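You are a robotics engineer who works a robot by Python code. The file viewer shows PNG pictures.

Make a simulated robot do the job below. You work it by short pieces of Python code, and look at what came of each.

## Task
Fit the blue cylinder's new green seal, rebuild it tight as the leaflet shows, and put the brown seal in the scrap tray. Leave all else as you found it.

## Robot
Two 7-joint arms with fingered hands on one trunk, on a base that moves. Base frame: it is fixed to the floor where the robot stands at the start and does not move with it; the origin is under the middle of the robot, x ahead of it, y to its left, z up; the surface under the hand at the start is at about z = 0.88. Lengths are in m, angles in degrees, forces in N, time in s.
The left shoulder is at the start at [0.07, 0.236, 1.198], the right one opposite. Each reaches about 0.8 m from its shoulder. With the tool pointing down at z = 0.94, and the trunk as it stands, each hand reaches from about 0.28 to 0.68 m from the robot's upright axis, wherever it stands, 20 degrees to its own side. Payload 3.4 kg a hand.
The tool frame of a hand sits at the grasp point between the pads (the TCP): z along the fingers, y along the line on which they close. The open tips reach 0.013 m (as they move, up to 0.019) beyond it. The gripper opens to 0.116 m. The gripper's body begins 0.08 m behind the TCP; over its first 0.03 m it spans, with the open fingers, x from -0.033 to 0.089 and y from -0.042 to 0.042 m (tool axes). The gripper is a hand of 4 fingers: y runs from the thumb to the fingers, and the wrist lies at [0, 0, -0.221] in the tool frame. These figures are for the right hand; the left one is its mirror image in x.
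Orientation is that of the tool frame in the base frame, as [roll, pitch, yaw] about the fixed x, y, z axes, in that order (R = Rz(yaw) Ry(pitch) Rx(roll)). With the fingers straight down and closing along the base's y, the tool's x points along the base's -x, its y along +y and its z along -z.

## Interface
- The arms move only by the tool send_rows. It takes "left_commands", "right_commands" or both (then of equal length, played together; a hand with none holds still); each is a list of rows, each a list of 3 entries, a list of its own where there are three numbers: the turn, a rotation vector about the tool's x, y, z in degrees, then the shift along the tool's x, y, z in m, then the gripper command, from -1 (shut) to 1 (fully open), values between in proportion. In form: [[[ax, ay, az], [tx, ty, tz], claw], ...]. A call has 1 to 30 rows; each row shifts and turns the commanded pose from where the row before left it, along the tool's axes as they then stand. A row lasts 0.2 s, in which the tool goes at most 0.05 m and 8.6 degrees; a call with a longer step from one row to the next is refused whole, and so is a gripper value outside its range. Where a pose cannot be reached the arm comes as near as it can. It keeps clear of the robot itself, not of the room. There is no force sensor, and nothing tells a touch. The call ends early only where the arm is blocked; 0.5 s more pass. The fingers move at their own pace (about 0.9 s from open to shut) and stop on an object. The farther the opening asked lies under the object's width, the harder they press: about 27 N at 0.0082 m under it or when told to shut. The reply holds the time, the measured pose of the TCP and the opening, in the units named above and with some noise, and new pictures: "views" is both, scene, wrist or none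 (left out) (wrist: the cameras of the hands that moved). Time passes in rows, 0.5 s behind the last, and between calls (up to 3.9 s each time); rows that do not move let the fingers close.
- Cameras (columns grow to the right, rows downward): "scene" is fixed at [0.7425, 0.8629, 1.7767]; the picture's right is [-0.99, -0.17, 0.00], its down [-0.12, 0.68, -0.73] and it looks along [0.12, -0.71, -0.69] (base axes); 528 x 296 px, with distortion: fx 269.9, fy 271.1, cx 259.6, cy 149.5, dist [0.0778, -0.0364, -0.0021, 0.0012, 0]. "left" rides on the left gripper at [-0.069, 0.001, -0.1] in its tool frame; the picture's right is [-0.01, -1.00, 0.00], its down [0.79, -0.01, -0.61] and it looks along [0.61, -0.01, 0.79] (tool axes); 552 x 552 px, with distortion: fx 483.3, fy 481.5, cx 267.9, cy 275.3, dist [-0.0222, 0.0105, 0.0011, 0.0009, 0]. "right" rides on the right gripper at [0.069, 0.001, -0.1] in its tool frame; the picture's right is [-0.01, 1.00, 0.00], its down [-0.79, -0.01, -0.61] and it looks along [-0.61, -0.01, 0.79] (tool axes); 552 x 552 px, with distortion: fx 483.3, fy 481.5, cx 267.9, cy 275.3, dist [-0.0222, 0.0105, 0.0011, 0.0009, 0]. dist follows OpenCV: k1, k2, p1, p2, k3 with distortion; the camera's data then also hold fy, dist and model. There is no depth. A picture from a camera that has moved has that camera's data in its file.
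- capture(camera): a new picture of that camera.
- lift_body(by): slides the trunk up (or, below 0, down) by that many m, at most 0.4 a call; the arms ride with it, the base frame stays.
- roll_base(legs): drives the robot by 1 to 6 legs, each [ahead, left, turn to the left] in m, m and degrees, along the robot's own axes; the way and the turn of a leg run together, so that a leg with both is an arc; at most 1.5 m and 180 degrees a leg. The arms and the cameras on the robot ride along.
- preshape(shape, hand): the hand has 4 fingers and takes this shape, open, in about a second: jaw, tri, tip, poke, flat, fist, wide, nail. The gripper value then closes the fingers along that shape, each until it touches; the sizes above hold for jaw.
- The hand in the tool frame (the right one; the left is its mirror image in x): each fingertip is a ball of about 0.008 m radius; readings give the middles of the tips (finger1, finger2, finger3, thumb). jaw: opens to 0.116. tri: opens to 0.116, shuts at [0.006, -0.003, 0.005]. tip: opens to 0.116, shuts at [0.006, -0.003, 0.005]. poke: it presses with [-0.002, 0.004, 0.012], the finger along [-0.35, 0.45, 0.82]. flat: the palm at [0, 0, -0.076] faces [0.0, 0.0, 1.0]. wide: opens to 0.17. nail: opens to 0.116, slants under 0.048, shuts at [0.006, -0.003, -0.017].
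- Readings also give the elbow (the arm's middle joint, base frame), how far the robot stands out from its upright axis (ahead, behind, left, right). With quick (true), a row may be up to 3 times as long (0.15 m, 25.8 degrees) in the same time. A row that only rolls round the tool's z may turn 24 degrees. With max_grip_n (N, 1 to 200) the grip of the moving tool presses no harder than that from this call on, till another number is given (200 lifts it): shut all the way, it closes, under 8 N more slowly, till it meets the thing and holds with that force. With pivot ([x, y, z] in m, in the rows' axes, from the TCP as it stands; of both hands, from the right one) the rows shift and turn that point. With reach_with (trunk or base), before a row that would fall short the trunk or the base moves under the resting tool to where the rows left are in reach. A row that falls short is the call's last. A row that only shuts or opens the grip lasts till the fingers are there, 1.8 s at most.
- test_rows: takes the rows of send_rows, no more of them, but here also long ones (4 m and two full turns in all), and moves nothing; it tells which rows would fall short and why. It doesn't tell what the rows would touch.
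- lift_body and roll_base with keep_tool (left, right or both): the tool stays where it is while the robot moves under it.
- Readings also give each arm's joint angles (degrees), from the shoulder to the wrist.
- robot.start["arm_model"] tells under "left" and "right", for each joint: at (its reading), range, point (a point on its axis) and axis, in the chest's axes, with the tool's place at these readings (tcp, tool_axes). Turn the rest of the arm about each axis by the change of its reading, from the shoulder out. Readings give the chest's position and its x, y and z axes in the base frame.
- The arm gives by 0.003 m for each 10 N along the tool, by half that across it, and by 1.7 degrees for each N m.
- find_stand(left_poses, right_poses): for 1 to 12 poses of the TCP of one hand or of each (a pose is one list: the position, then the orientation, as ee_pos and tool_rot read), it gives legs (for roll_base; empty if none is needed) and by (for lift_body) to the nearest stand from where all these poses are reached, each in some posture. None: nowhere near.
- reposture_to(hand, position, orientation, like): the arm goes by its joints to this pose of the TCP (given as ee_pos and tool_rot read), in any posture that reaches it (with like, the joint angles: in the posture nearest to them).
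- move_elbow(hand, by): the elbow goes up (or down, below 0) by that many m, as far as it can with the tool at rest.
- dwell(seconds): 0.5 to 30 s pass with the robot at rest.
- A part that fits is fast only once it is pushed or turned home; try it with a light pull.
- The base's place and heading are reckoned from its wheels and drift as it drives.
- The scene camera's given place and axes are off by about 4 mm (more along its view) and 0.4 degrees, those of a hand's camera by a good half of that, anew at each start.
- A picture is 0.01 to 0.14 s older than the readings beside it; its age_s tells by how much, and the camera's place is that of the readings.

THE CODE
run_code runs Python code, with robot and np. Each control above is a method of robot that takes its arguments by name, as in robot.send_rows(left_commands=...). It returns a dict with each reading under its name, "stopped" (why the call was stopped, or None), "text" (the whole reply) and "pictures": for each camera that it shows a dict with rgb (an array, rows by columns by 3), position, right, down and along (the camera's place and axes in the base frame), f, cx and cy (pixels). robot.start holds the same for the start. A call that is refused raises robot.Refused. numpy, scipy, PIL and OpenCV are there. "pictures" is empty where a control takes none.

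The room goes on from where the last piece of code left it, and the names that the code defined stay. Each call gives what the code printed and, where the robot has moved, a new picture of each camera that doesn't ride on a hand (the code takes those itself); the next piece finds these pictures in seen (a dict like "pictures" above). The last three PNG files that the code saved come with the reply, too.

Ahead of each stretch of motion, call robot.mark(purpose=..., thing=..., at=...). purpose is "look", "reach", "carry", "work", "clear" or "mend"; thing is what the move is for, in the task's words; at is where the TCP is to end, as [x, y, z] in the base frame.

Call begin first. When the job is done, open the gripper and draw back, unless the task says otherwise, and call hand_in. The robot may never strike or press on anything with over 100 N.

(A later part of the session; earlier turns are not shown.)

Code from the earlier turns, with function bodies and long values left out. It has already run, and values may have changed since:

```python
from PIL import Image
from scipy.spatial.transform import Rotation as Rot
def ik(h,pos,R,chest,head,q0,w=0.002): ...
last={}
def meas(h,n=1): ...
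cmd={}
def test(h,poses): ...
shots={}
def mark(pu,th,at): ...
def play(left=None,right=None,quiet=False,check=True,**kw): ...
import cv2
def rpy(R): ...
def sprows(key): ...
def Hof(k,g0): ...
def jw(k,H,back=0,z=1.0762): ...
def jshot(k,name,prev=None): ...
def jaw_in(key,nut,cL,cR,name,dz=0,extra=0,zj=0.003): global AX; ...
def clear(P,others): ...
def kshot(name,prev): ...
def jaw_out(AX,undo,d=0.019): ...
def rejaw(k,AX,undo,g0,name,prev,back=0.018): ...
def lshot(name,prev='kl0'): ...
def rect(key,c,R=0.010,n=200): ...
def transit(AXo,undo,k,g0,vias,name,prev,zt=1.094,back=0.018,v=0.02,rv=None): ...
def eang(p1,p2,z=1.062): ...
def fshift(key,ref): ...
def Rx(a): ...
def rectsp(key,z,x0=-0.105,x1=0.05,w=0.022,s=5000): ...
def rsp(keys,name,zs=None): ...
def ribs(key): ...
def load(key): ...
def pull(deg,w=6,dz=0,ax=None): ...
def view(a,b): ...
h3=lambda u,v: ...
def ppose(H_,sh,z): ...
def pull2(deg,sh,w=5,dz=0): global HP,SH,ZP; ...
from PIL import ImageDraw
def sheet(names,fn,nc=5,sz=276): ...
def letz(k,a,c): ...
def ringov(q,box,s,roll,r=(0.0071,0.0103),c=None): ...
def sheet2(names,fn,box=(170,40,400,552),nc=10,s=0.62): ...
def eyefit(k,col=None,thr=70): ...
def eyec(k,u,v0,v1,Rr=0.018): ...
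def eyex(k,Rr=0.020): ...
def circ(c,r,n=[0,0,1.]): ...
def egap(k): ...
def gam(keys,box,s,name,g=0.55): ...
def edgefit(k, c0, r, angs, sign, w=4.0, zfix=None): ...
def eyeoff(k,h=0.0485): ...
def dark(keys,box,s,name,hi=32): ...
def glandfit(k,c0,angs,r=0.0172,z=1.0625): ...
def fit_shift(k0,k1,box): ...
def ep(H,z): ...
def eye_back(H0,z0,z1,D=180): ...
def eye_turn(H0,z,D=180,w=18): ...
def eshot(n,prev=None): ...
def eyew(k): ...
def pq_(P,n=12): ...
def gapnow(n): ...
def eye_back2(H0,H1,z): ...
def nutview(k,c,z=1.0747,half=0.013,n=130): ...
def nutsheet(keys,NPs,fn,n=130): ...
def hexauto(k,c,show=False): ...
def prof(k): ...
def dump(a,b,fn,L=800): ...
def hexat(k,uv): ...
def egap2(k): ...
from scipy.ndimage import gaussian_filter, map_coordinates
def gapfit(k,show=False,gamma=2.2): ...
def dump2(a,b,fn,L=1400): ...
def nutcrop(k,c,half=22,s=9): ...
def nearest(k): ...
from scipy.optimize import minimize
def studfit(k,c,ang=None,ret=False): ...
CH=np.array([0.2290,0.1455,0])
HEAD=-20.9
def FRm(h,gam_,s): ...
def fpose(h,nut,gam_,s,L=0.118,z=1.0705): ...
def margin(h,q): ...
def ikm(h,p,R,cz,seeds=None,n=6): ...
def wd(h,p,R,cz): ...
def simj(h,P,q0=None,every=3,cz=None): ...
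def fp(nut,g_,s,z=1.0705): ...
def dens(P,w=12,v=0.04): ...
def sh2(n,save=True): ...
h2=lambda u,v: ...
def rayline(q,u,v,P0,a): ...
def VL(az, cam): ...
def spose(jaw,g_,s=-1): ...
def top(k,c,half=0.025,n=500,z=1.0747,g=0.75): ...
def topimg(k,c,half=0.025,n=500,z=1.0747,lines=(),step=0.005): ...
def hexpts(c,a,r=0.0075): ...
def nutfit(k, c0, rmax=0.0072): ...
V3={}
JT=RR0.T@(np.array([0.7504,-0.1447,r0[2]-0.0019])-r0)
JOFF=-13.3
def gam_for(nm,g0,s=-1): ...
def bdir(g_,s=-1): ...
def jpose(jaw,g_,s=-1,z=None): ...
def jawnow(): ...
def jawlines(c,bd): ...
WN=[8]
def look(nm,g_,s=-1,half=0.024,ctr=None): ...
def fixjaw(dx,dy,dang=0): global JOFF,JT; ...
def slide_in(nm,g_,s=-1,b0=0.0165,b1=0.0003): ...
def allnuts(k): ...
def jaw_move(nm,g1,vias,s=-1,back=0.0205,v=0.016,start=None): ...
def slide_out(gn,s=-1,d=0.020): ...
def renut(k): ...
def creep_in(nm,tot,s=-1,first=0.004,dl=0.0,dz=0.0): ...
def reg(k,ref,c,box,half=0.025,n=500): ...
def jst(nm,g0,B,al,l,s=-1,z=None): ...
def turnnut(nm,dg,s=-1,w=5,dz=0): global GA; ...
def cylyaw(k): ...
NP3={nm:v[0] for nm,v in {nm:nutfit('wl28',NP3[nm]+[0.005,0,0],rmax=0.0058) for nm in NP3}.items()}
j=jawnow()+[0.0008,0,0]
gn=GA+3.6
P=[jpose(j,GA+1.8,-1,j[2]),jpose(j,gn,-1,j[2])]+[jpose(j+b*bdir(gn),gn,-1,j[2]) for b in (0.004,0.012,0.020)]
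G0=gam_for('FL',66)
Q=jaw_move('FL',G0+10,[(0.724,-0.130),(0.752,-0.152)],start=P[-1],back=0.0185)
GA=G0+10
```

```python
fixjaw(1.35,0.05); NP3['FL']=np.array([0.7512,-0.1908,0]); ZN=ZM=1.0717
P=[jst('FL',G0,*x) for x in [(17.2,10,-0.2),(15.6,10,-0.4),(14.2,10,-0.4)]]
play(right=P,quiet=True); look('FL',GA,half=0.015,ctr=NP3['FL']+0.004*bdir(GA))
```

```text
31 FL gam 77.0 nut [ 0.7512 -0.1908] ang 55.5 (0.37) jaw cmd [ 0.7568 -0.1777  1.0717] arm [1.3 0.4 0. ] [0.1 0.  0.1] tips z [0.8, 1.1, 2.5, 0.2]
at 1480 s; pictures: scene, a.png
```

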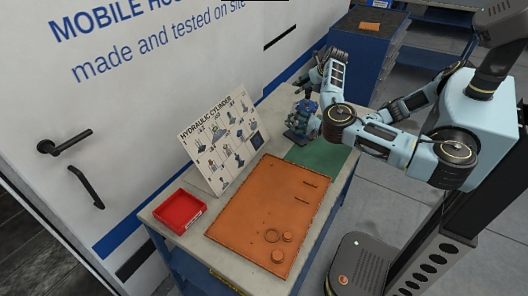

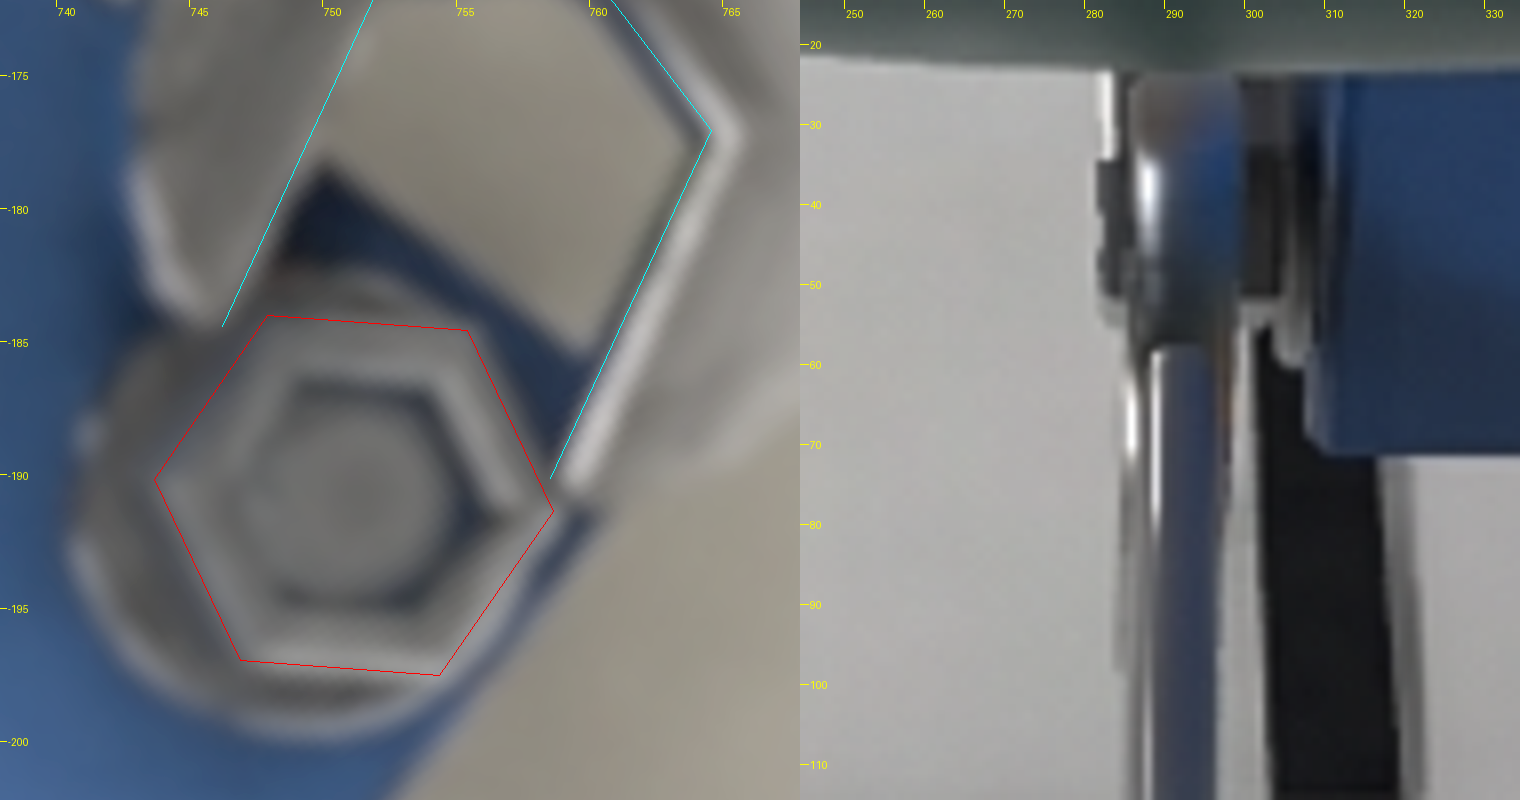

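```python
def enter(nm,s=-1,sg=1):
    global GA
    P=[jst(nm,G0,B,sg*a,sg*l,s) for B,a,l in [(14.2,10,0.9),(14.1,9.5,1.9),(13.6,8.5,2.2),(12.6,7,2.0),(11.2,5,1.5),(9.4,3,0.8)]]
    play(right=P,quiet=True); GA=G0+3*sg
    e=cmd['right'][1].T@(meas('right')[0]-cmd['right'][0])*1000; print('mid',e.round(1))
    if e[0]>3.4: look(nm,GA,s,half=0.017,ctr=NP3[nm]); return False
    play(right=[jst(nm,G0,B,sg*a,sg*l,s) for B,a,l in [(6.5,1.5,0.4),(3.5,0.5,0),(0.9,0,0)]],quiet=True); GA=G0; look(nm,GA,s); return True
def neck(k):
    g=shots[k]['rgb'].astype(float); c=g[:,:,:].mean(2); a=shots['wr31']['rgb'].astype(np.float32).mean(2)
    m=cv2.matchTemplate(c[25:110,270:315].astype(np.float32),a[48:72,286:299],cv2.TM_CCOEFF_NORMED); y,x=np.unravel_index(m.argmax(),m.shape); return y+25-48,x+270-286,round(float(m.max()),2)
ok=enter('FL')
if ok:
    mark('work','far-left nut: tighten to its stop',jpose(NP3['FL'],GA-16)[0])
    turnnut('FL',10,w=3.4); print(cylyaw('wl%d'%(WN[0]-1)))
```

```text
mid [ 2.4 -0.1  0.2]
32 FL gam 67.0 nut [ 0.7501 -0.1923] ang 53.5 (0.28) jaw cmd [ 0.7517 -0.1901  1.0717] arm [ 7.6  0.6 -0.5] [ 0.3  0.8 -0.1] tips z [0.8, 1.1, 1.9, 0.2]
33 FL gam 57.0 nut [ 0.7508 -0.1914] ang 49.8 (0.39) jaw cmd [ 0.7517 -0.1901  1.0717] arm [ 1.   0.8 -4.7] [ 0.4  0.8 -0. ] tips z [0.8, 1.1, 1.9, 0.2]
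    NR 27.5 (+0.2,-0.6) NL 8.6 (-0.0,-0.5) FL 49.8 (-0.4,-0.6) FR 43.9 (+0.0,-0.3)
    mat corner px [-1.18  1.25]
-37.292809016343156
at 1484 s; pictures: scene, a.png
```

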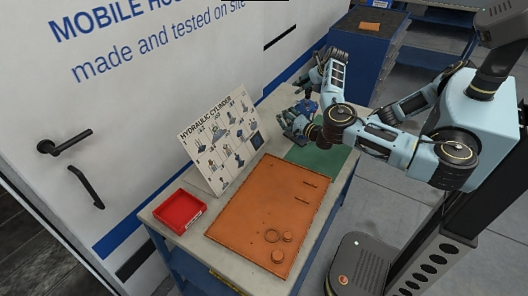

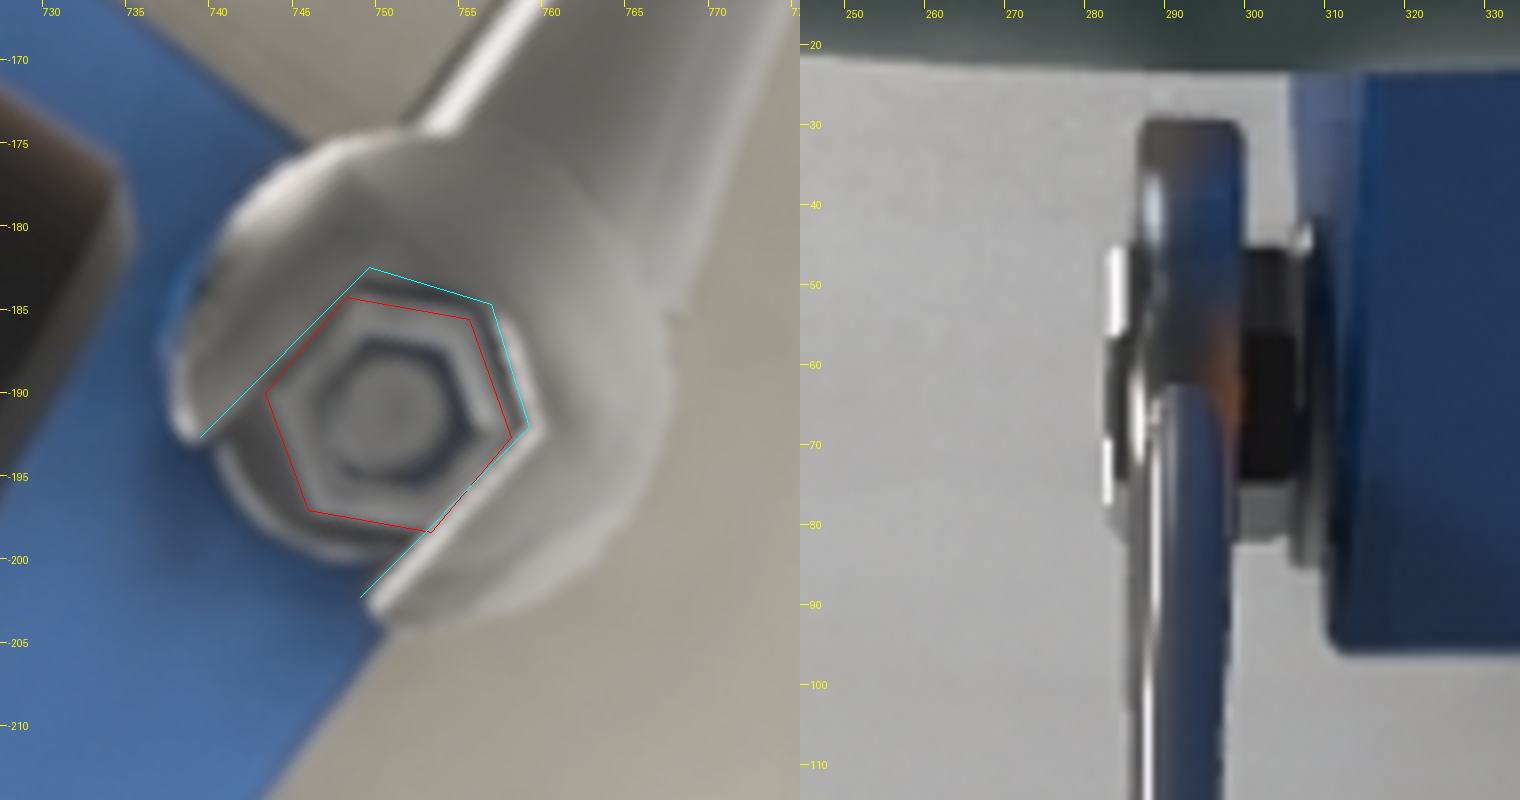

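```python
def to_stop(nm,s=-1,step=3.5,nmax=4,gmin=-999):
    y0=cylyaw('wl%d'%(WN[0]-1)); c0=nutfit('wl%d'%(WN[0]-1),NP3[nm],0.0058)[0]
    for i in range(nmax):
        if GA-step<gmin: print('range end'); break
        turnnut(nm,step,s,w=step/2); k=WN[0]-1; y=cylyaw('wl%d'%k)
        ez=abs((cmd['right'][1].T@(meas('right')[0]-cmd['right'][0]))[2])*1000; r=abs(Rot.from_matrix(cmd['right'][1].T@meas('right')[1]).as_rotvec(degrees=True)[1])
        T=ez/0.3*0.13+r/1.7; print('   yaw %.2f T %.2f'%(y,T),'neck',neck('wr%d'%k))
        if T>3.45 or y<y0-0.6: break
print(neck('wr33'))
to_stop('FL',gmin=44.5)
```

```text
(np.int64(0), np.int64(1), 0.77)
34 FL gam 53.5 nut [ 0.7508 -0.1914] ang 45.3 (0.37) jaw cmd [ 0.7517 -0.1901  1.0717] arm [ 1.9  1.  -3.9] [0.4 0.7 0.1] tips z [0.8, 1.1, 1.9, 0.2]
    NR 27.6 (+0.2,-0.5) NL 10.1 (-0.2,-0.5) FL 45.3 (-0.4,-0.6) FR 44.4 (+0.1,-0.4)
    mat corner px [-1.38  1.31]
   yaw -37.20 T 2.09 neck (np.int64(0), np.int64(2), 0.76)
35 FL gam 50.0 nut [ 0.7506 -0.1914] ang 42.6 (0.38) jaw cmd [ 0.7517 -0.1901  1.0717] arm [ 1.2  0.2 -6.2] [0.2 0.7 0.2] tips z [0.8, 1.1, 1.9, 0.2]
    NR 27.6 (+0.1,-0.6) NL 11.5 (-0.2,-0.4) FL 42.6 (-0.6,-0.6) FR 43.8 (-0.1,-0.4)
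    mat corner px [-1.5   1.37]
   yaw -37.24 T 3.08 neck (np.int64(1), np.int64(2), 0.76)
36 FL gam 46.5 nut [ 0.7505 -0.1916] ang 39.6 (0.41) jaw cmd [ 0.7517 -0.1901  1.0717] arm [ 1.6  0.6 -5.1] [ 0.4  0.9 -0.2] tips z [0.8, 1.1, 1.9, 0.2]
    NR 27.4 (+0.2,-0.7) NL 14.5 (+0.1,-0.8) FL 39.6 (-0.7,-0.8) FR 43.0 (+0.0,-0.5)
    mat corner px [-1.38  1.49]
   yaw -37.33 T 2.72 neck (np.int64(3), np.int64(4), 0.78)
range end
at 1486 s; pictures: scene, a.png
```

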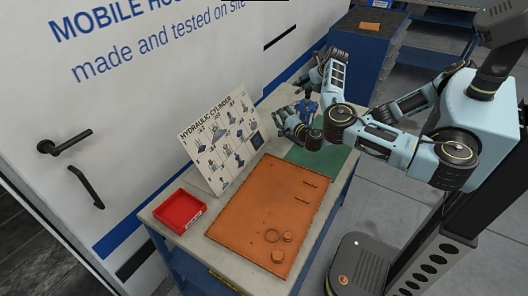

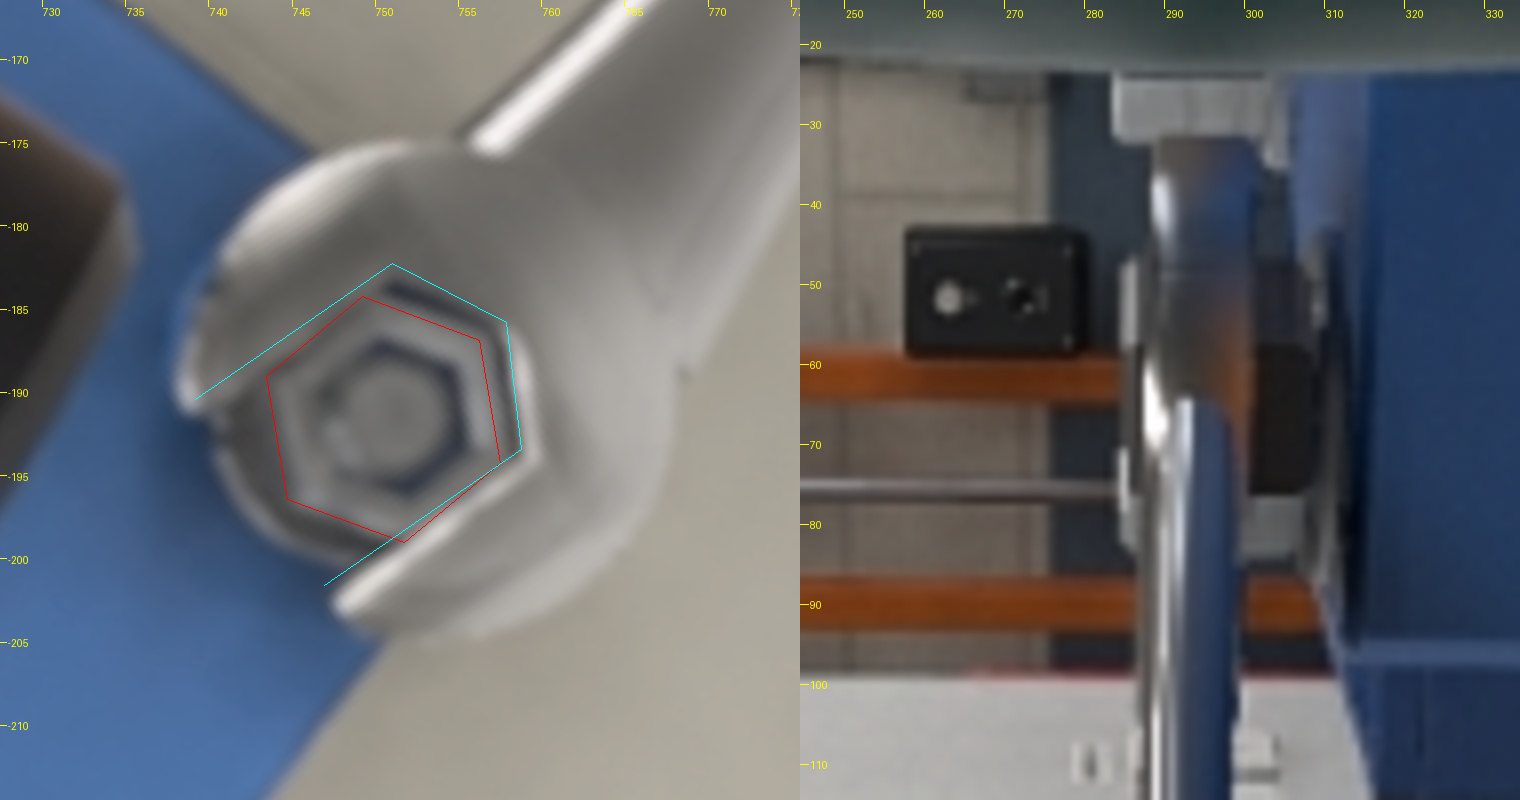

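```python
def nutrow(keys,nms,fn='a.png',n=200):
    W=Image.new('RGB',(n*len(keys),n*len(nms))); d=ImageDraw.Draw(W)
    for j,nm in enumerate(nms):
        for i,k in enumerate(keys):
            c,a,s_=nutfit(k,NP3[nm],0.0058); im=Image.fromarray(top(k,c,0.011,n)); W.paste(im,(i*n,j*n)); d.text((i*n+2,j*n+2),'%s %s %.1f'%(k,nm,a),fill='yellow')
    W.save(fn)
nutrow(['wl%d'%k for k in range(29,37)],['NL','NR','FR'])
```

```text
at 1486 s; pictures: a.png
```

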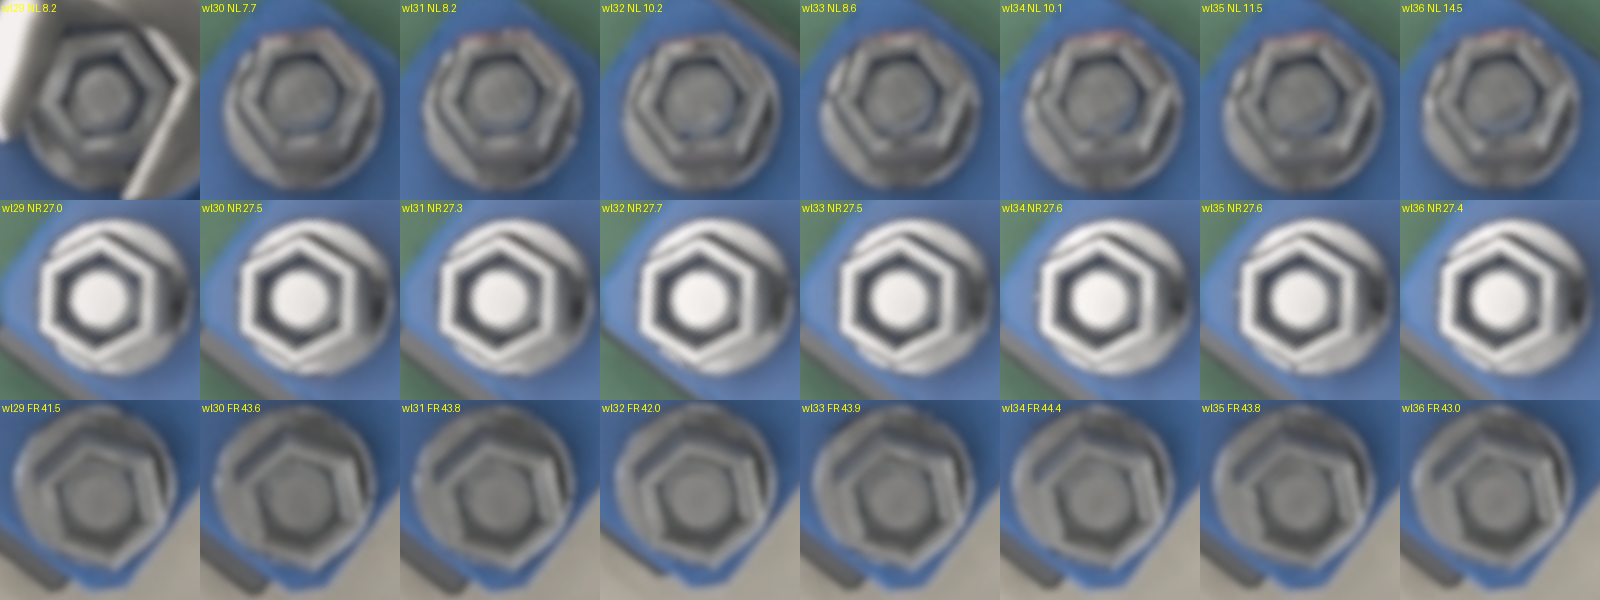

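```python
def nutrot(k,ref,nm,n=160,half=0.010):
    ca=nutfit(ref,NP3[nm],0.0058)[0]; cb=nutfit(k,NP3[nm],0.0058)[0]
    f=lambda im:(lambda g:gaussian_filter(g,1.5)-gaussian_filter(g,7))(np.log(im.astype(np.float32).mean(2)+10))
    a=f(top(ref,ca,half,n,g=1)); b=f(top(k,cb,half,n,g=1)); s=np.linspace(-half,half,n); X,Y=np.meshgrid(s,s); m=(np.hypot(X,Y)<0.0066)&(np.hypot(X,Y)>0.0034)
    def sc(x):
        M=cv2.getRotationMatrix2D(((n-1)/2,(n-1)/2),x[0],1); M[:,2]+=x[1:]; w=cv2.warpAffine(a,M,(n,n),flags=cv2.INTER_CUBIC); return -np.corrcoef(w[m],b[m])[0,1]
    r=minimize(sc,[0,0,0],method='Nelder-Mead',options=dict(initial_simplex=[[0,0,0],[4,0,0],[0,2,0],[0,0,2]],xatol=0.05,fatol=1e-5)); return round(r.x[0],1),round(-r.fun,2)
for nm in ('NL','FR','NR'): print(nm,[nutrot('wl%d'%k,'wl30',nm) for k in range(31,37)])
print('FL',[nutrot('wl%d'%k,'wl14','FL') for k in range(15,28,2)])
nutrow(['wl30','wl31','wl33','wl36'],['NL'],n=440)
```

```text
NL [(np.float64(0.1), np.float64(0.99)), (np.float64(0.9), np.float64(0.92)), (np.float64(2.7), np.float64(0.86)), (np.float64(2.5), np.float64(0.83)), (np.float64(4.0), np.float64(0.83)), (np.float64(3.5), np.float64(0.86))]
FR [(np.float64(0.4), np.float64(0.98)), (np.float64(-0.5), np.float64(0.96)), (np.float64(0.5), np.float64(0.95)), (np.float64(1.3), np.float64(0.95)), (np.float64(-0.5), np.float64(0.95)), (np.float64(0.5), np.float64(0.96))]
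NR [(np.float64(-0.1), np.float64(1.0)), (np.float64(0.1), np.float64(0.99)), (np.float64(0.0), np.float64(0.99)), (np.float64(0.2), np.float64(0.99)), (np.float64(0.1), np.float64(0.99)), (np.float64(-0.3), np.float64(0.99))]
FL [(np.float64(-1.8), np.float64(0.88)), (np.float64(0.5), np.float64(0.92)), (np.float64(-0.1), np.float64(0.93)), (np.float64(0.5), np.float64(0.97)), (np.float64(-0.1), np.float64(0.97)), (np.float64(0.0), np.float64(0.94)), (np.float64(1.1), np.float64(0.94))]
at 1486 s; pictures: a.png
```

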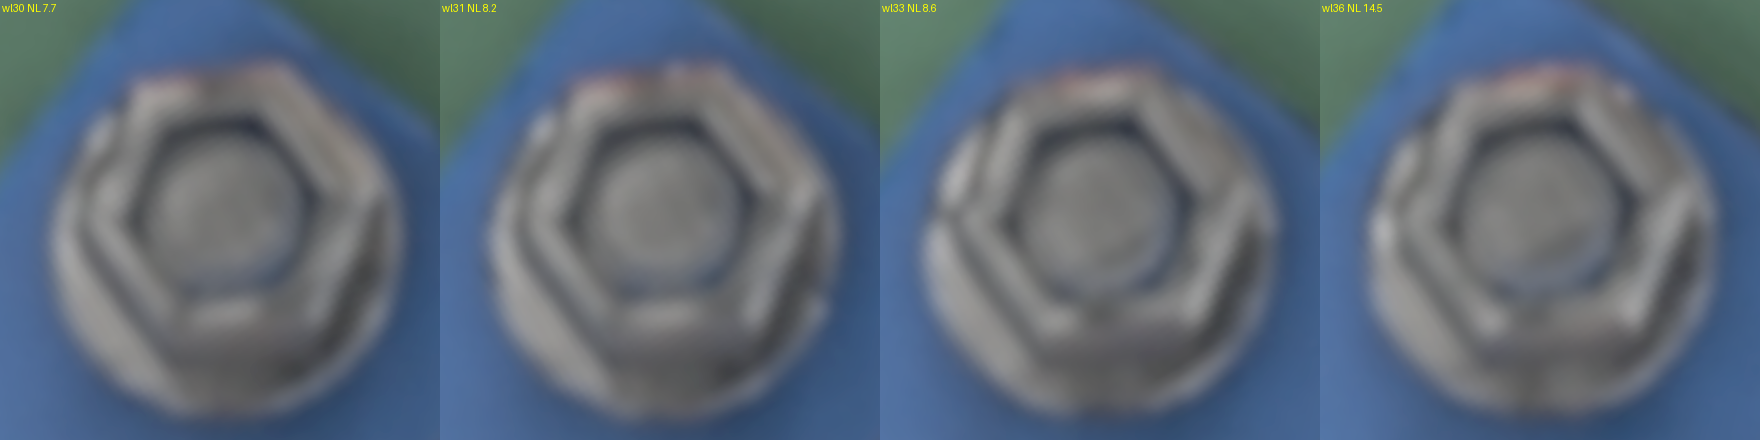

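```python
j=jawnow(); test('right',[jpose(j,g_,-1,j[2]) for g_ in (45,43.5,42,40.5,39,37.5,36,33,30)])
print(last['right_joint angles'],last['right_elbow'])
for cz in (1.287,1.22,1.16,1.10):
    q=np.array(last['right_joint angles']); out=[]
    for g_ in (46,40,34,28,22):
        p,R,_=jpose(j,g_,-1,j[2]); q,e,ea=ik('right',p,R,CH+[0,0,cz],HEAD,q); out.append((g_,q.round().astype(int).tolist(),round(e*1000,1)))
    ql,e,ea=ik('left',*cmd['left'],CH+[0,0,cz],HEAD,np.array(last['left_joint angles'])); print(cz,out,'left',ql.round().astype(int).tolist(),round(e*1000,1))
```

```text
right hand would fall short: row 6, 7, 8, 9 (row 6: the arm would meet the robot's body; short by 0.003 m and 2.0 degrees; the last pose is in reach with the trunk moved by -0.15 m; with reach_with the robot looks for a place from which the rows are in reach)
right fingertips at the last pose, as now bent (base frame): [[0.877, -0.109, 1.079], [0.844, -0.128, 1.082], [0.845, -0.129, 1.068], [0.877, -0.109, 1.072]]
[40.6, -11.6, -57.3, 58.4, -61.6, -75.5, 88.7] [0.4049, -0.0885, 1.0962]
1.287 [(46, [42, -13, -57, 54, -62, -76, 91], np.float64(0.0)), (40, [48, -21, -55, 37, -62, -78, 97], np.float64(0.0)), (34, [64, -21, -90, 28, -21, -85, 107], np.float64(7.6)), (28, [65, -21, -90, 26, -18, -85, 107], np.float64(18.5)), (22, [66, -21, -90, 25, -16, -86, 106], np.float64(29.0))] left [87, -1, -78, 71, -118, 70, -54] 0.0
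1.22 [(46, [44, -12, -53, 65, -59, -78, 79], np.float64(0.0)), (40, [49, -18, -51, 52, -61, -80, 84], np.float64(0.0)), (34, [65, -21, -73, 33, -34, -87, 96], np.float64(0.0)), (28, [72, -21, -90, 29, -13, -89, 101], np.float64(10.4)), (22, [73, -21, -90, 27, -11, -90, 101], np.float64(21.0))] left [92, -4, -71, 66, -116, 76, -58] 0.0
1.16 [(46, [47, -13, -50, 71, -56, -80, 70], np.float64(0.0)), (40, [52, -17, -49, 59, -58, -82, 75], np.float64(0.0)), (34, [62, -21, -54, 43, -52, -87, 82], np.float64(0.0)), (28, [79, -21, -90, 31, -8, -92, 96], np.float64(5.8)), (22, [80, -21, -90, 29, -7, -92, 96], np.float64(16.4))] left [97, -9, -63, 59, -116, 82, -63] 0.0
1.1 [(46, [53, -14, -47, 74, -53, -82, 63], np.float64(0.0)), (40, [57, -18, -46, 62, -55, -84, 67], np.float64(0.0)), (34, [66, -21, -50, 47, -50, -88, 75], np.float64(0.0)), (28, [87, -21, -90, 32, -2, -93, 92], np.float64(3.6)), (22, [87, -21, -90, 30, -2, -93, 92], np.float64(14.3))] left [104, -15, -54, 46, -118, 87, -70] 0.0
at 1486 s; pictures: scene
```

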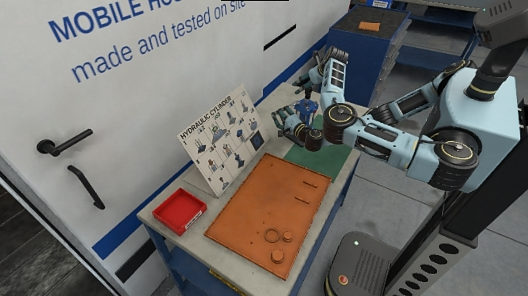

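```python
to_stop('FL',step=3.4,nmax=2,gmin=39.4)
```

```text
37 FL gam 43.1 nut [ 0.7508 -0.1916] ang 35.7 (0.33) jaw cmd [ 0.7517 -0.1901  1.0717] arm [ 2.1  0.  -5.9] [ 0.2  1.  -0.1] tips z [0.8, 1.1, 1.9, 0.2]
    NR 27.5 (+0.3,-0.8) NL 9.8 (+0.3,-0.5) FL 35.7 (-0.4,-0.8) FR 43.2 (+0.2,-0.9)
    mat corner px [-1.43  1.58]
   yaw -37.37 T 3.15 neck (np.int64(0), np.int64(2), 0.78)
38 FL gam 39.7 nut [ 0.7508 -0.1918] ang 32.1 (0.34) jaw cmd [ 0.7517 -0.1901  1.0717] arm [ 3.   0.7 -3.5] [ 0.3  0.9 -0.1] tips z [0.8, 1.1, 1.9, 0.2]
    NR 28.1 (+0.4,-0.9) NL 11.6 (+0.3,-0.4) FL 32.1 (-0.4,-1.0) FR 42.2 (+0.3,-0.9)
    mat corner px [-1.39  1.73]
   yaw -37.34 T 2.07 neck (np.int64(0), np.int64(3), 0.8)
at 1489 s; pictures: scene, a.png
```

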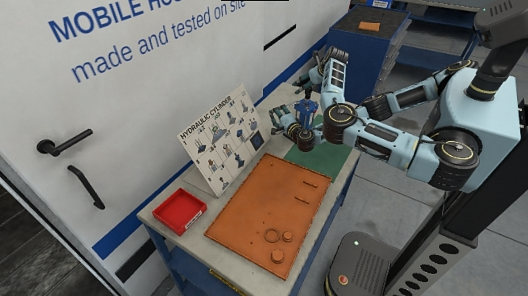

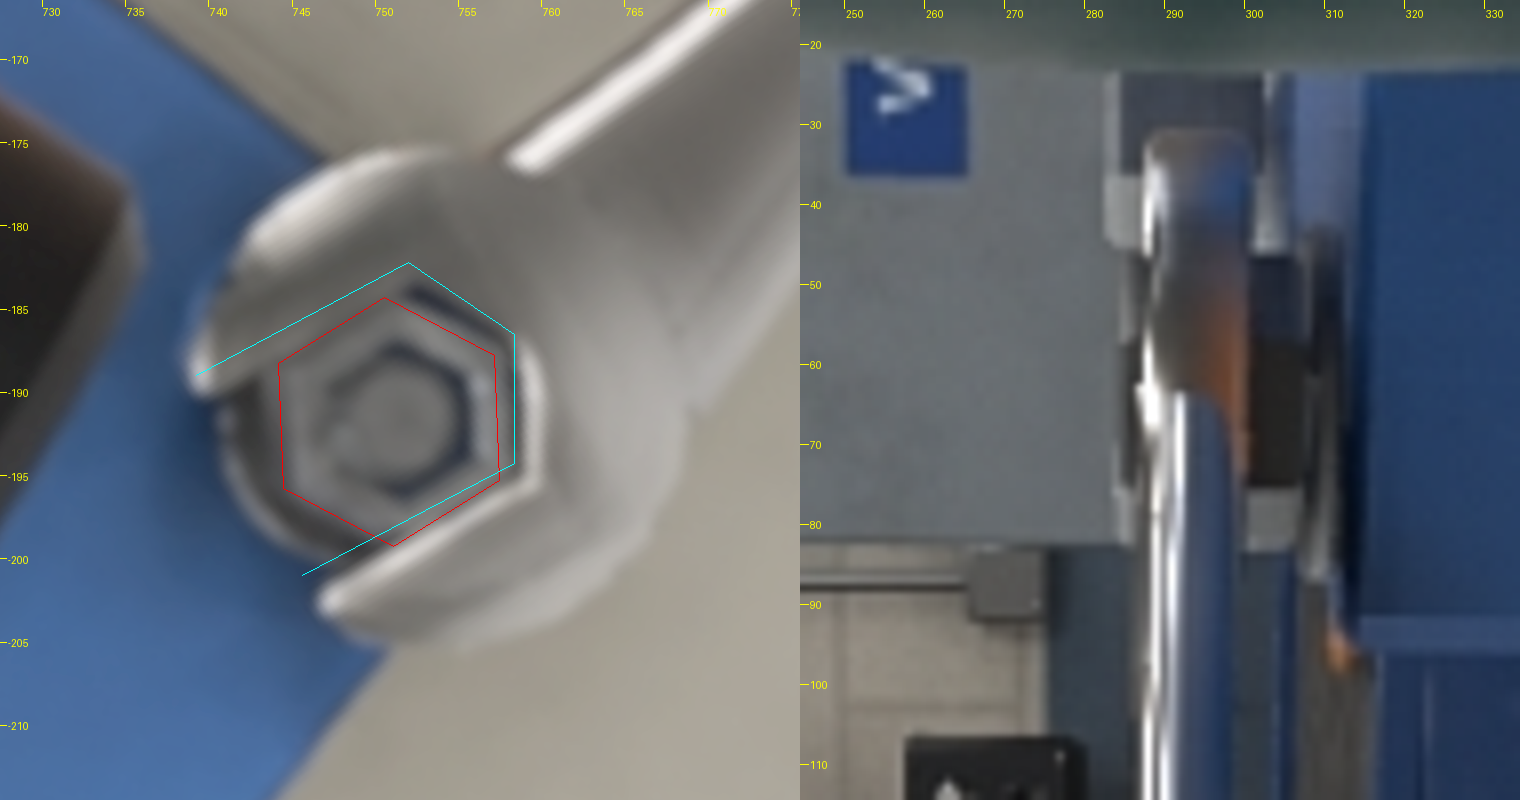

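```python
V3['FL']=31.3
j=jawnow()+[-0.0003,-0.0005,0]; gn=GA+5.2
P=[jpose(j,GA+2.6,-1,j[2]),jpose(j,gn,-1,j[2])]+[jpose(j+b*bdir(gn),gn,-1,j[2]) for b in (0.004,0.011,0.0175)]
G0=gam_for('FL',100)-1.0; print(G0)
n=9; Q=[]
for i in range(n):
    f=(i+1)/n; f=0.5*f+0.5*(3*f*f-2*f**3); g_=gn+(G0+10-gn)*f; Q.append(jpose(NP3['FL']+(0.0205 if i<n-1 else 0.0185)*bdir(g_),g_,-1,ZN))
n=10; Q=[jpose(NP3['FL']+(0.0215 if i<n-1 else 0.0185)*bdir(gn+(G0+10-gn)*f),gn+(G0+10-gn)*f,-1,ZN) for i,f in enumerate(np.cumsum([.5]+[1]*8+[.5])/9)]
test('right',P+Q)
mark('reach','far-left nut, next flats',jpose(NP3['FL'],G0)[0]); play(right=P+Q,quiet=True); GA=G0+10
look('FL',GA,half=0.017,ctr=NP3['FL']+0.007*bdir(GA)); allnuts('wl%d'%(WN[0]-1))
```

```text
102.1
every row is in reach
right fingertips at the last pose, as now bent (base frame): [[0.685, -0.037, 1.079], [0.7, -0.073, 1.082], [0.7, -0.072, 1.068], [0.685, -0.037, 1.072]]
39 FL gam 112.1 nut [ 0.7506 -0.19  ] ang 35.1 (0.30) jaw cmd [ 0.7479 -0.1726  1.0717] arm [-1.5  0.2  1.5] [ 0.1 -0.2  0. ] tips z [0.8, 1.1, 1.9, 1.1]
    NR 27.6 (+0.1,+0.5) NL 6.6 (+0.0,+0.6) FL 35.1 (-0.6,+0.8) FR 43.1 (-0.5,+0.6)
    mat corner px [-1.09  0.08]
at 1492 s; pictures: scene, a.png
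```

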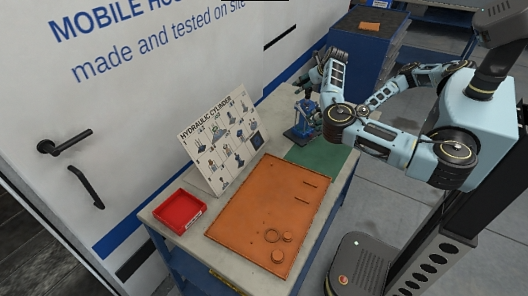

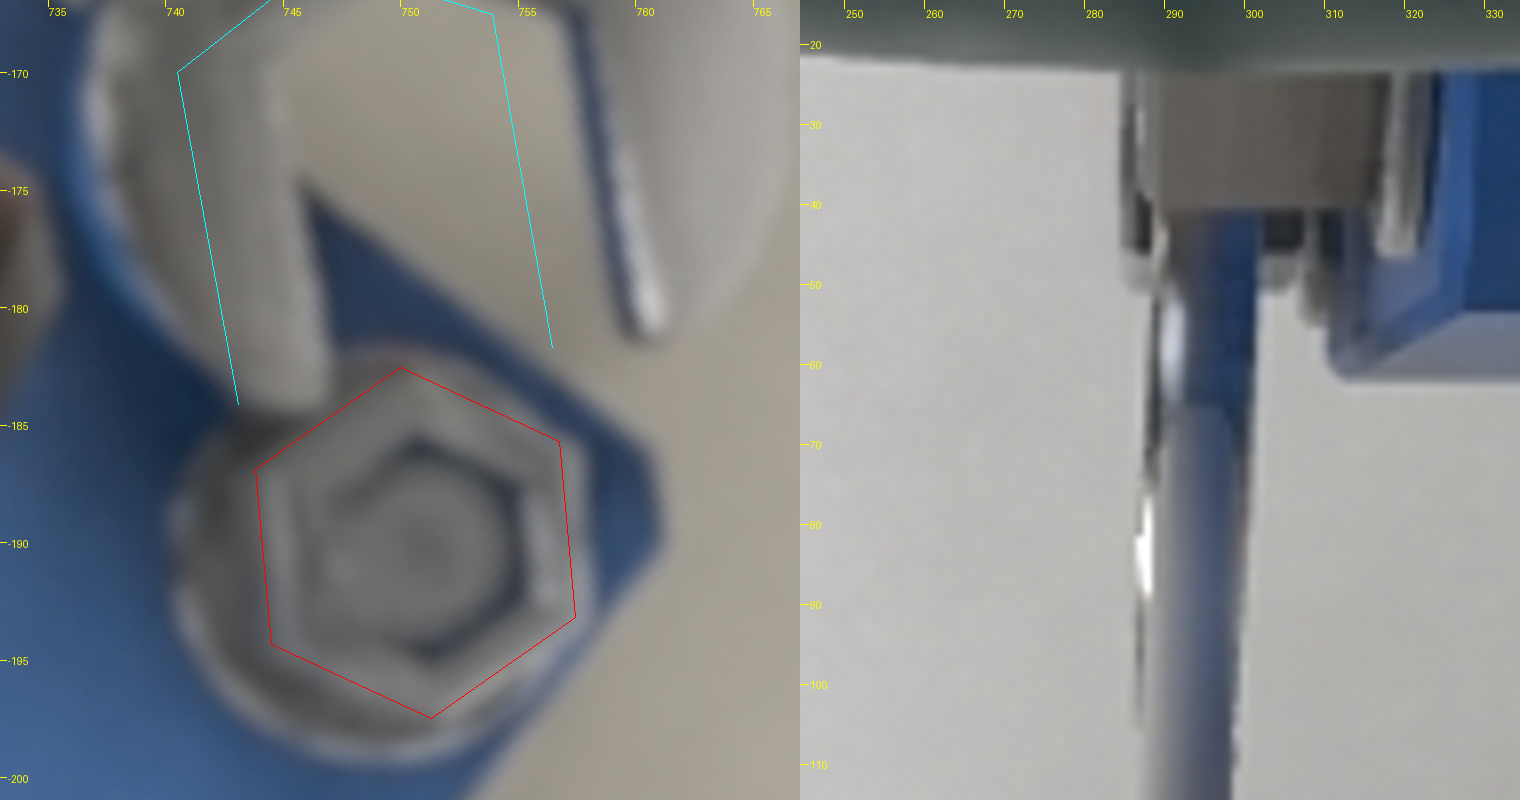

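```python
NP3['FL']=np.array([0.7509,-0.1901,0]); V3['FL']=33.0
P=[jst('FL',G0,*x) for x in [(20.5,10,-0.5),(20.5,10,-2.8),(19,10,-3.6)]]
play(right=P,quiet=True); look('FL',GA,half=0.017,ctr=NP3['FL']+0.007*bdir(GA))
Image.fromarray(shots['wr%d'%(WN[0]-1)]['rgb']).resize((828,828)).save('b.png')
```

```text
40 FL gam 112.1 nut [ 0.7508 -0.1901] ang 33.6 (0.32) jaw cmd [ 0.744  -0.172   1.0717] arm [-0.1  0.6  0.6] [ 0.1 -0.2  0. ] tips z [0.8, 1.1, 1.9, 1.1]
at 1493 s; pictures: scene, a.png, b.png
```

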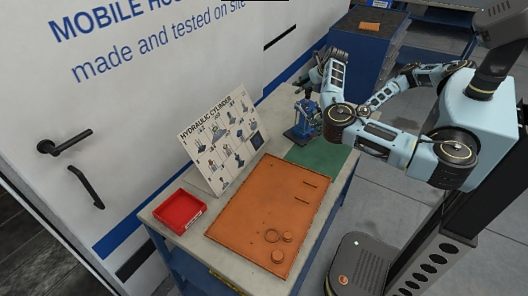

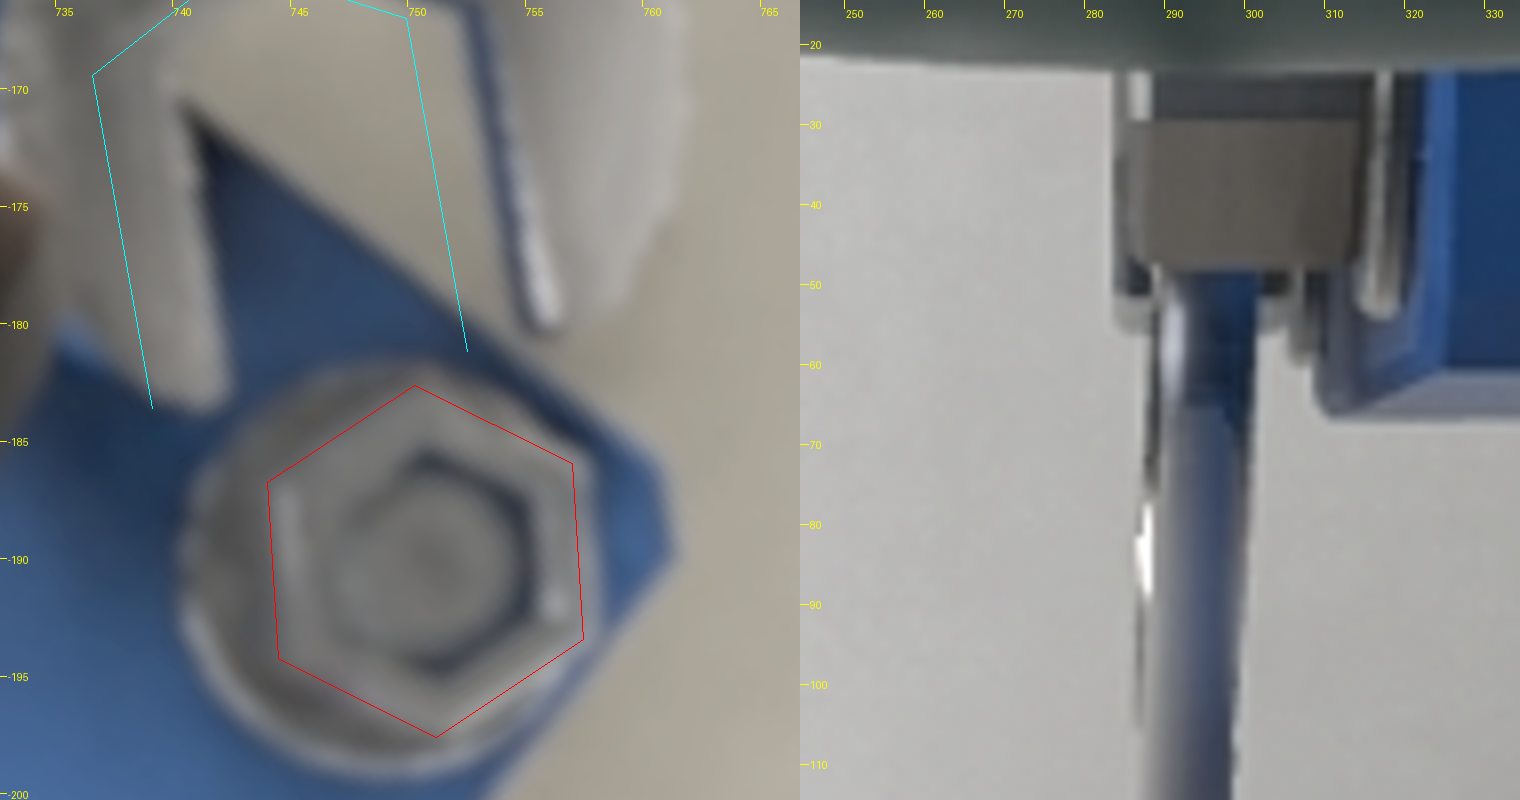

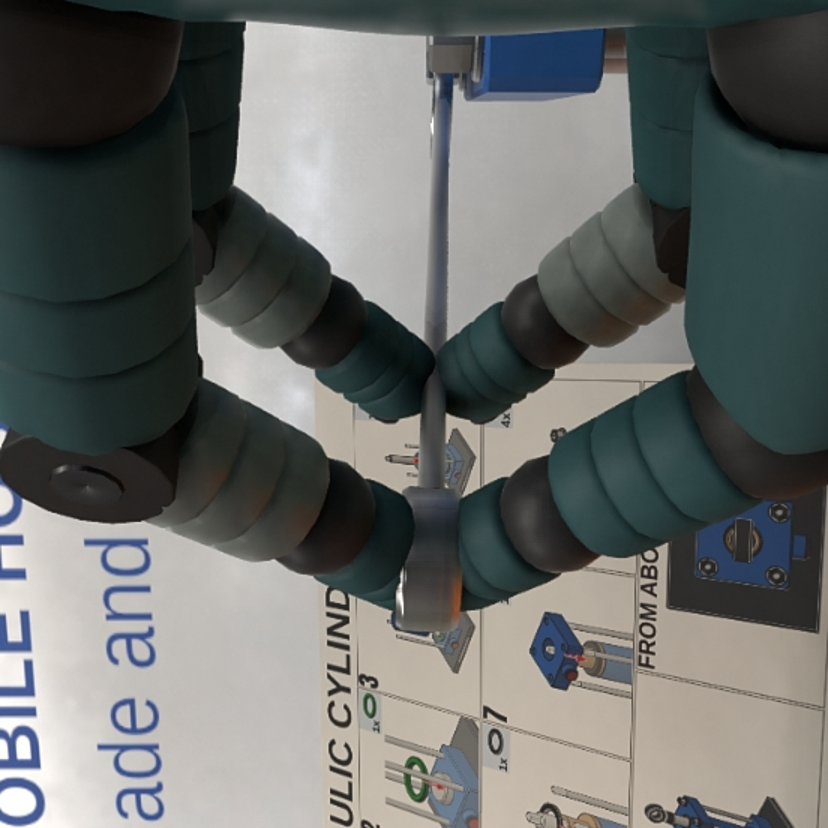

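```python
fixjaw(3.55,0.5); G0=103.8; GA=G0+10
P=[jst('FL',G0,*x) for x in [(17.5,9,-0.3),(15.8,10,-0.4),(14.2,10,-0.4)]]
play(right=P,quiet=True); look('FL',GA,half=0.015,ctr=NP3['FL']+0.004*bdir(GA))
```

```text
41 FL gam 113.8 nut [ 0.7507 -0.1903] ang 36.6 (0.26) jaw cmd [ 0.7476 -0.1763  1.0717] arm [ 0.3  0.6 -0.4] [0.  0.2 0.4] tips z [0.8, 1.1, 1.9, 1.1]
at 1494 s; pictures: scene, a.png
```

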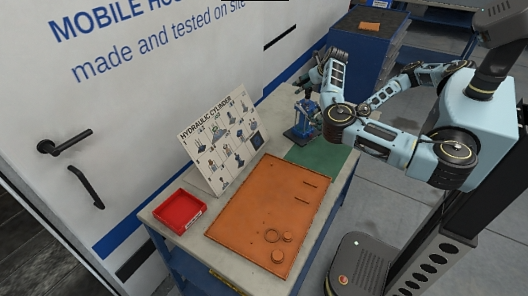

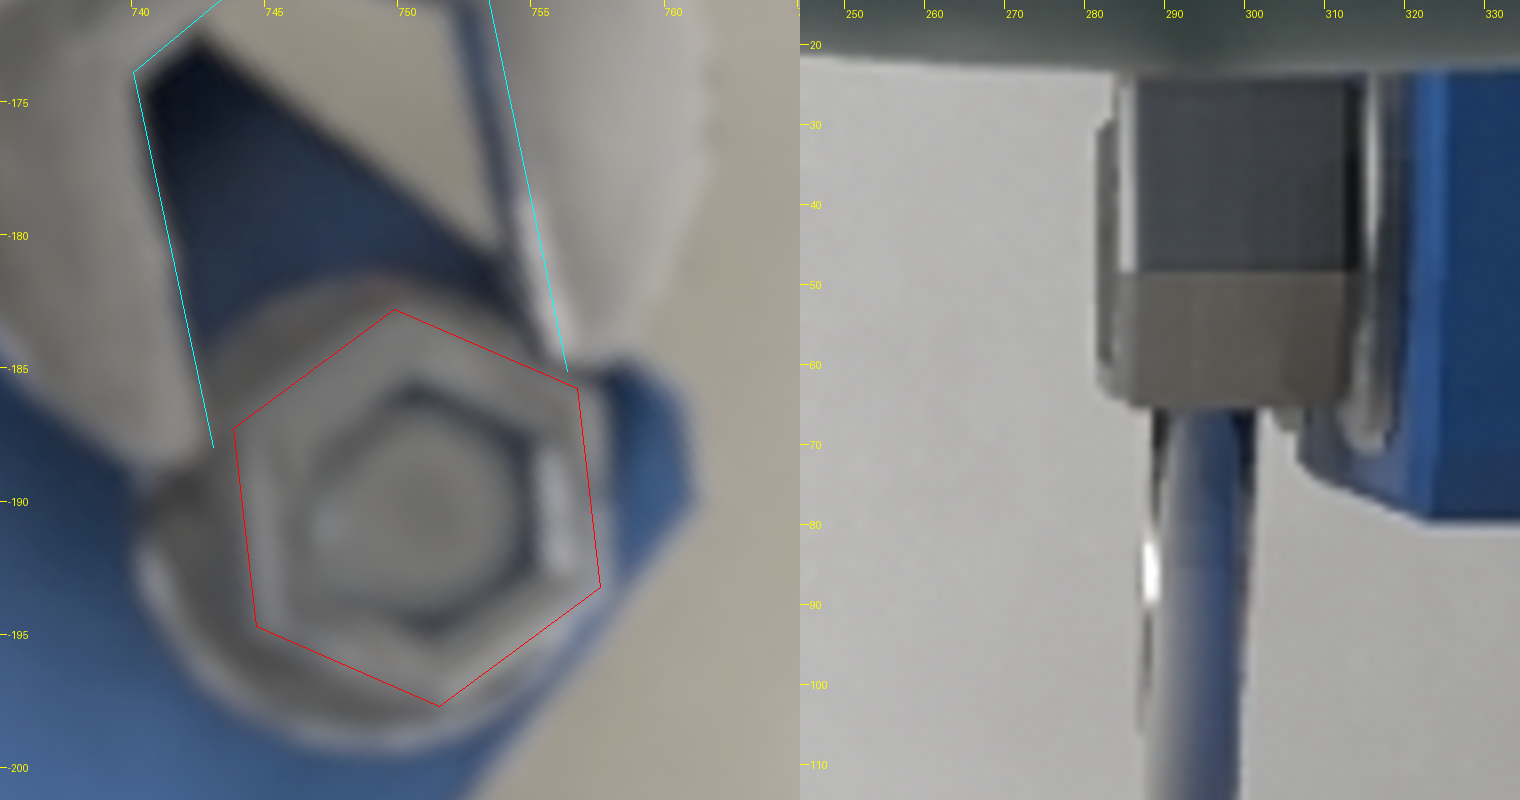

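```python
def enter(nm,s=-1,sg=1):
    global GA
    P=[jst(nm,G0,B,sg*a,sg*l,s) for B,a,l in [(14.3,10,1.0),(14.2,9,2.0),(13.7,7.5,2.2),(12.7,5,1.9),(11.3,2.5,1.2),(9.4,1,0.5)]]
    play(right=P,quiet=True); GA=G0+1*sg
    e=cmd['right'][1].T@(meas('right')[0]-cmd['right'][0])*1000; print('mid',e.round(1))
    if e[0]>3.4: look(nm,GA,s,half=0.017,ctr=NP3[nm]); return False
    play(right=[jst(nm,G0,B,a,0,s) for B,a in [(6.5,0),(3.5,-0.5),(0.9,-1)]],quiet=True); GA=G0-1; look(nm,GA,s)
    return (cmd['right'][1].T@(meas('right')[0]-cmd['right'][0]))[0]<0.0036
fixjaw(-0.4,-0.2)
ok=enter('FL')
if ok:
    mark('work','far-left nut: tighten to its stop',jpose(NP3['FL'],GA-20)[0])
    turnnut('FL',8,w=2.7); print(cylyaw('wl%d'%(WN[0]-1)))
```

```text
mid [-0.2  1.1 -0.7]
42 FL gam 102.8 nut [ 0.7504 -0.1906] ang 35.4 (0.41) jaw cmd [ 0.7509 -0.1892  1.0717] arm [-0.  -0.4 -0.3] [ 0.1  0.2 -0. ] tips z [0.8, 1.1, 1.9, 1.1]
43 FL gam 94.8 nut [ 0.7516 -0.1903] ang 29.1 (0.37) jaw cmd [ 0.7509 -0.1892  1.0717] arm [ 0.2 -0.4 -5.7] [ 0.3  0.9 -0.3] tips z [0.8, 1.1, 1.9, 1.6]
    NR 26.7 (+1.0,+0.7) NL 7.7 (+0.5,+0.8) FL 29.1 (+0.7,-0.2) FR 42.4 (+1.1,+1.1)
    mat corner px [0.39 0.64]
-37.14080113685347
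at 1498 s; pictures: scene, a.png
```

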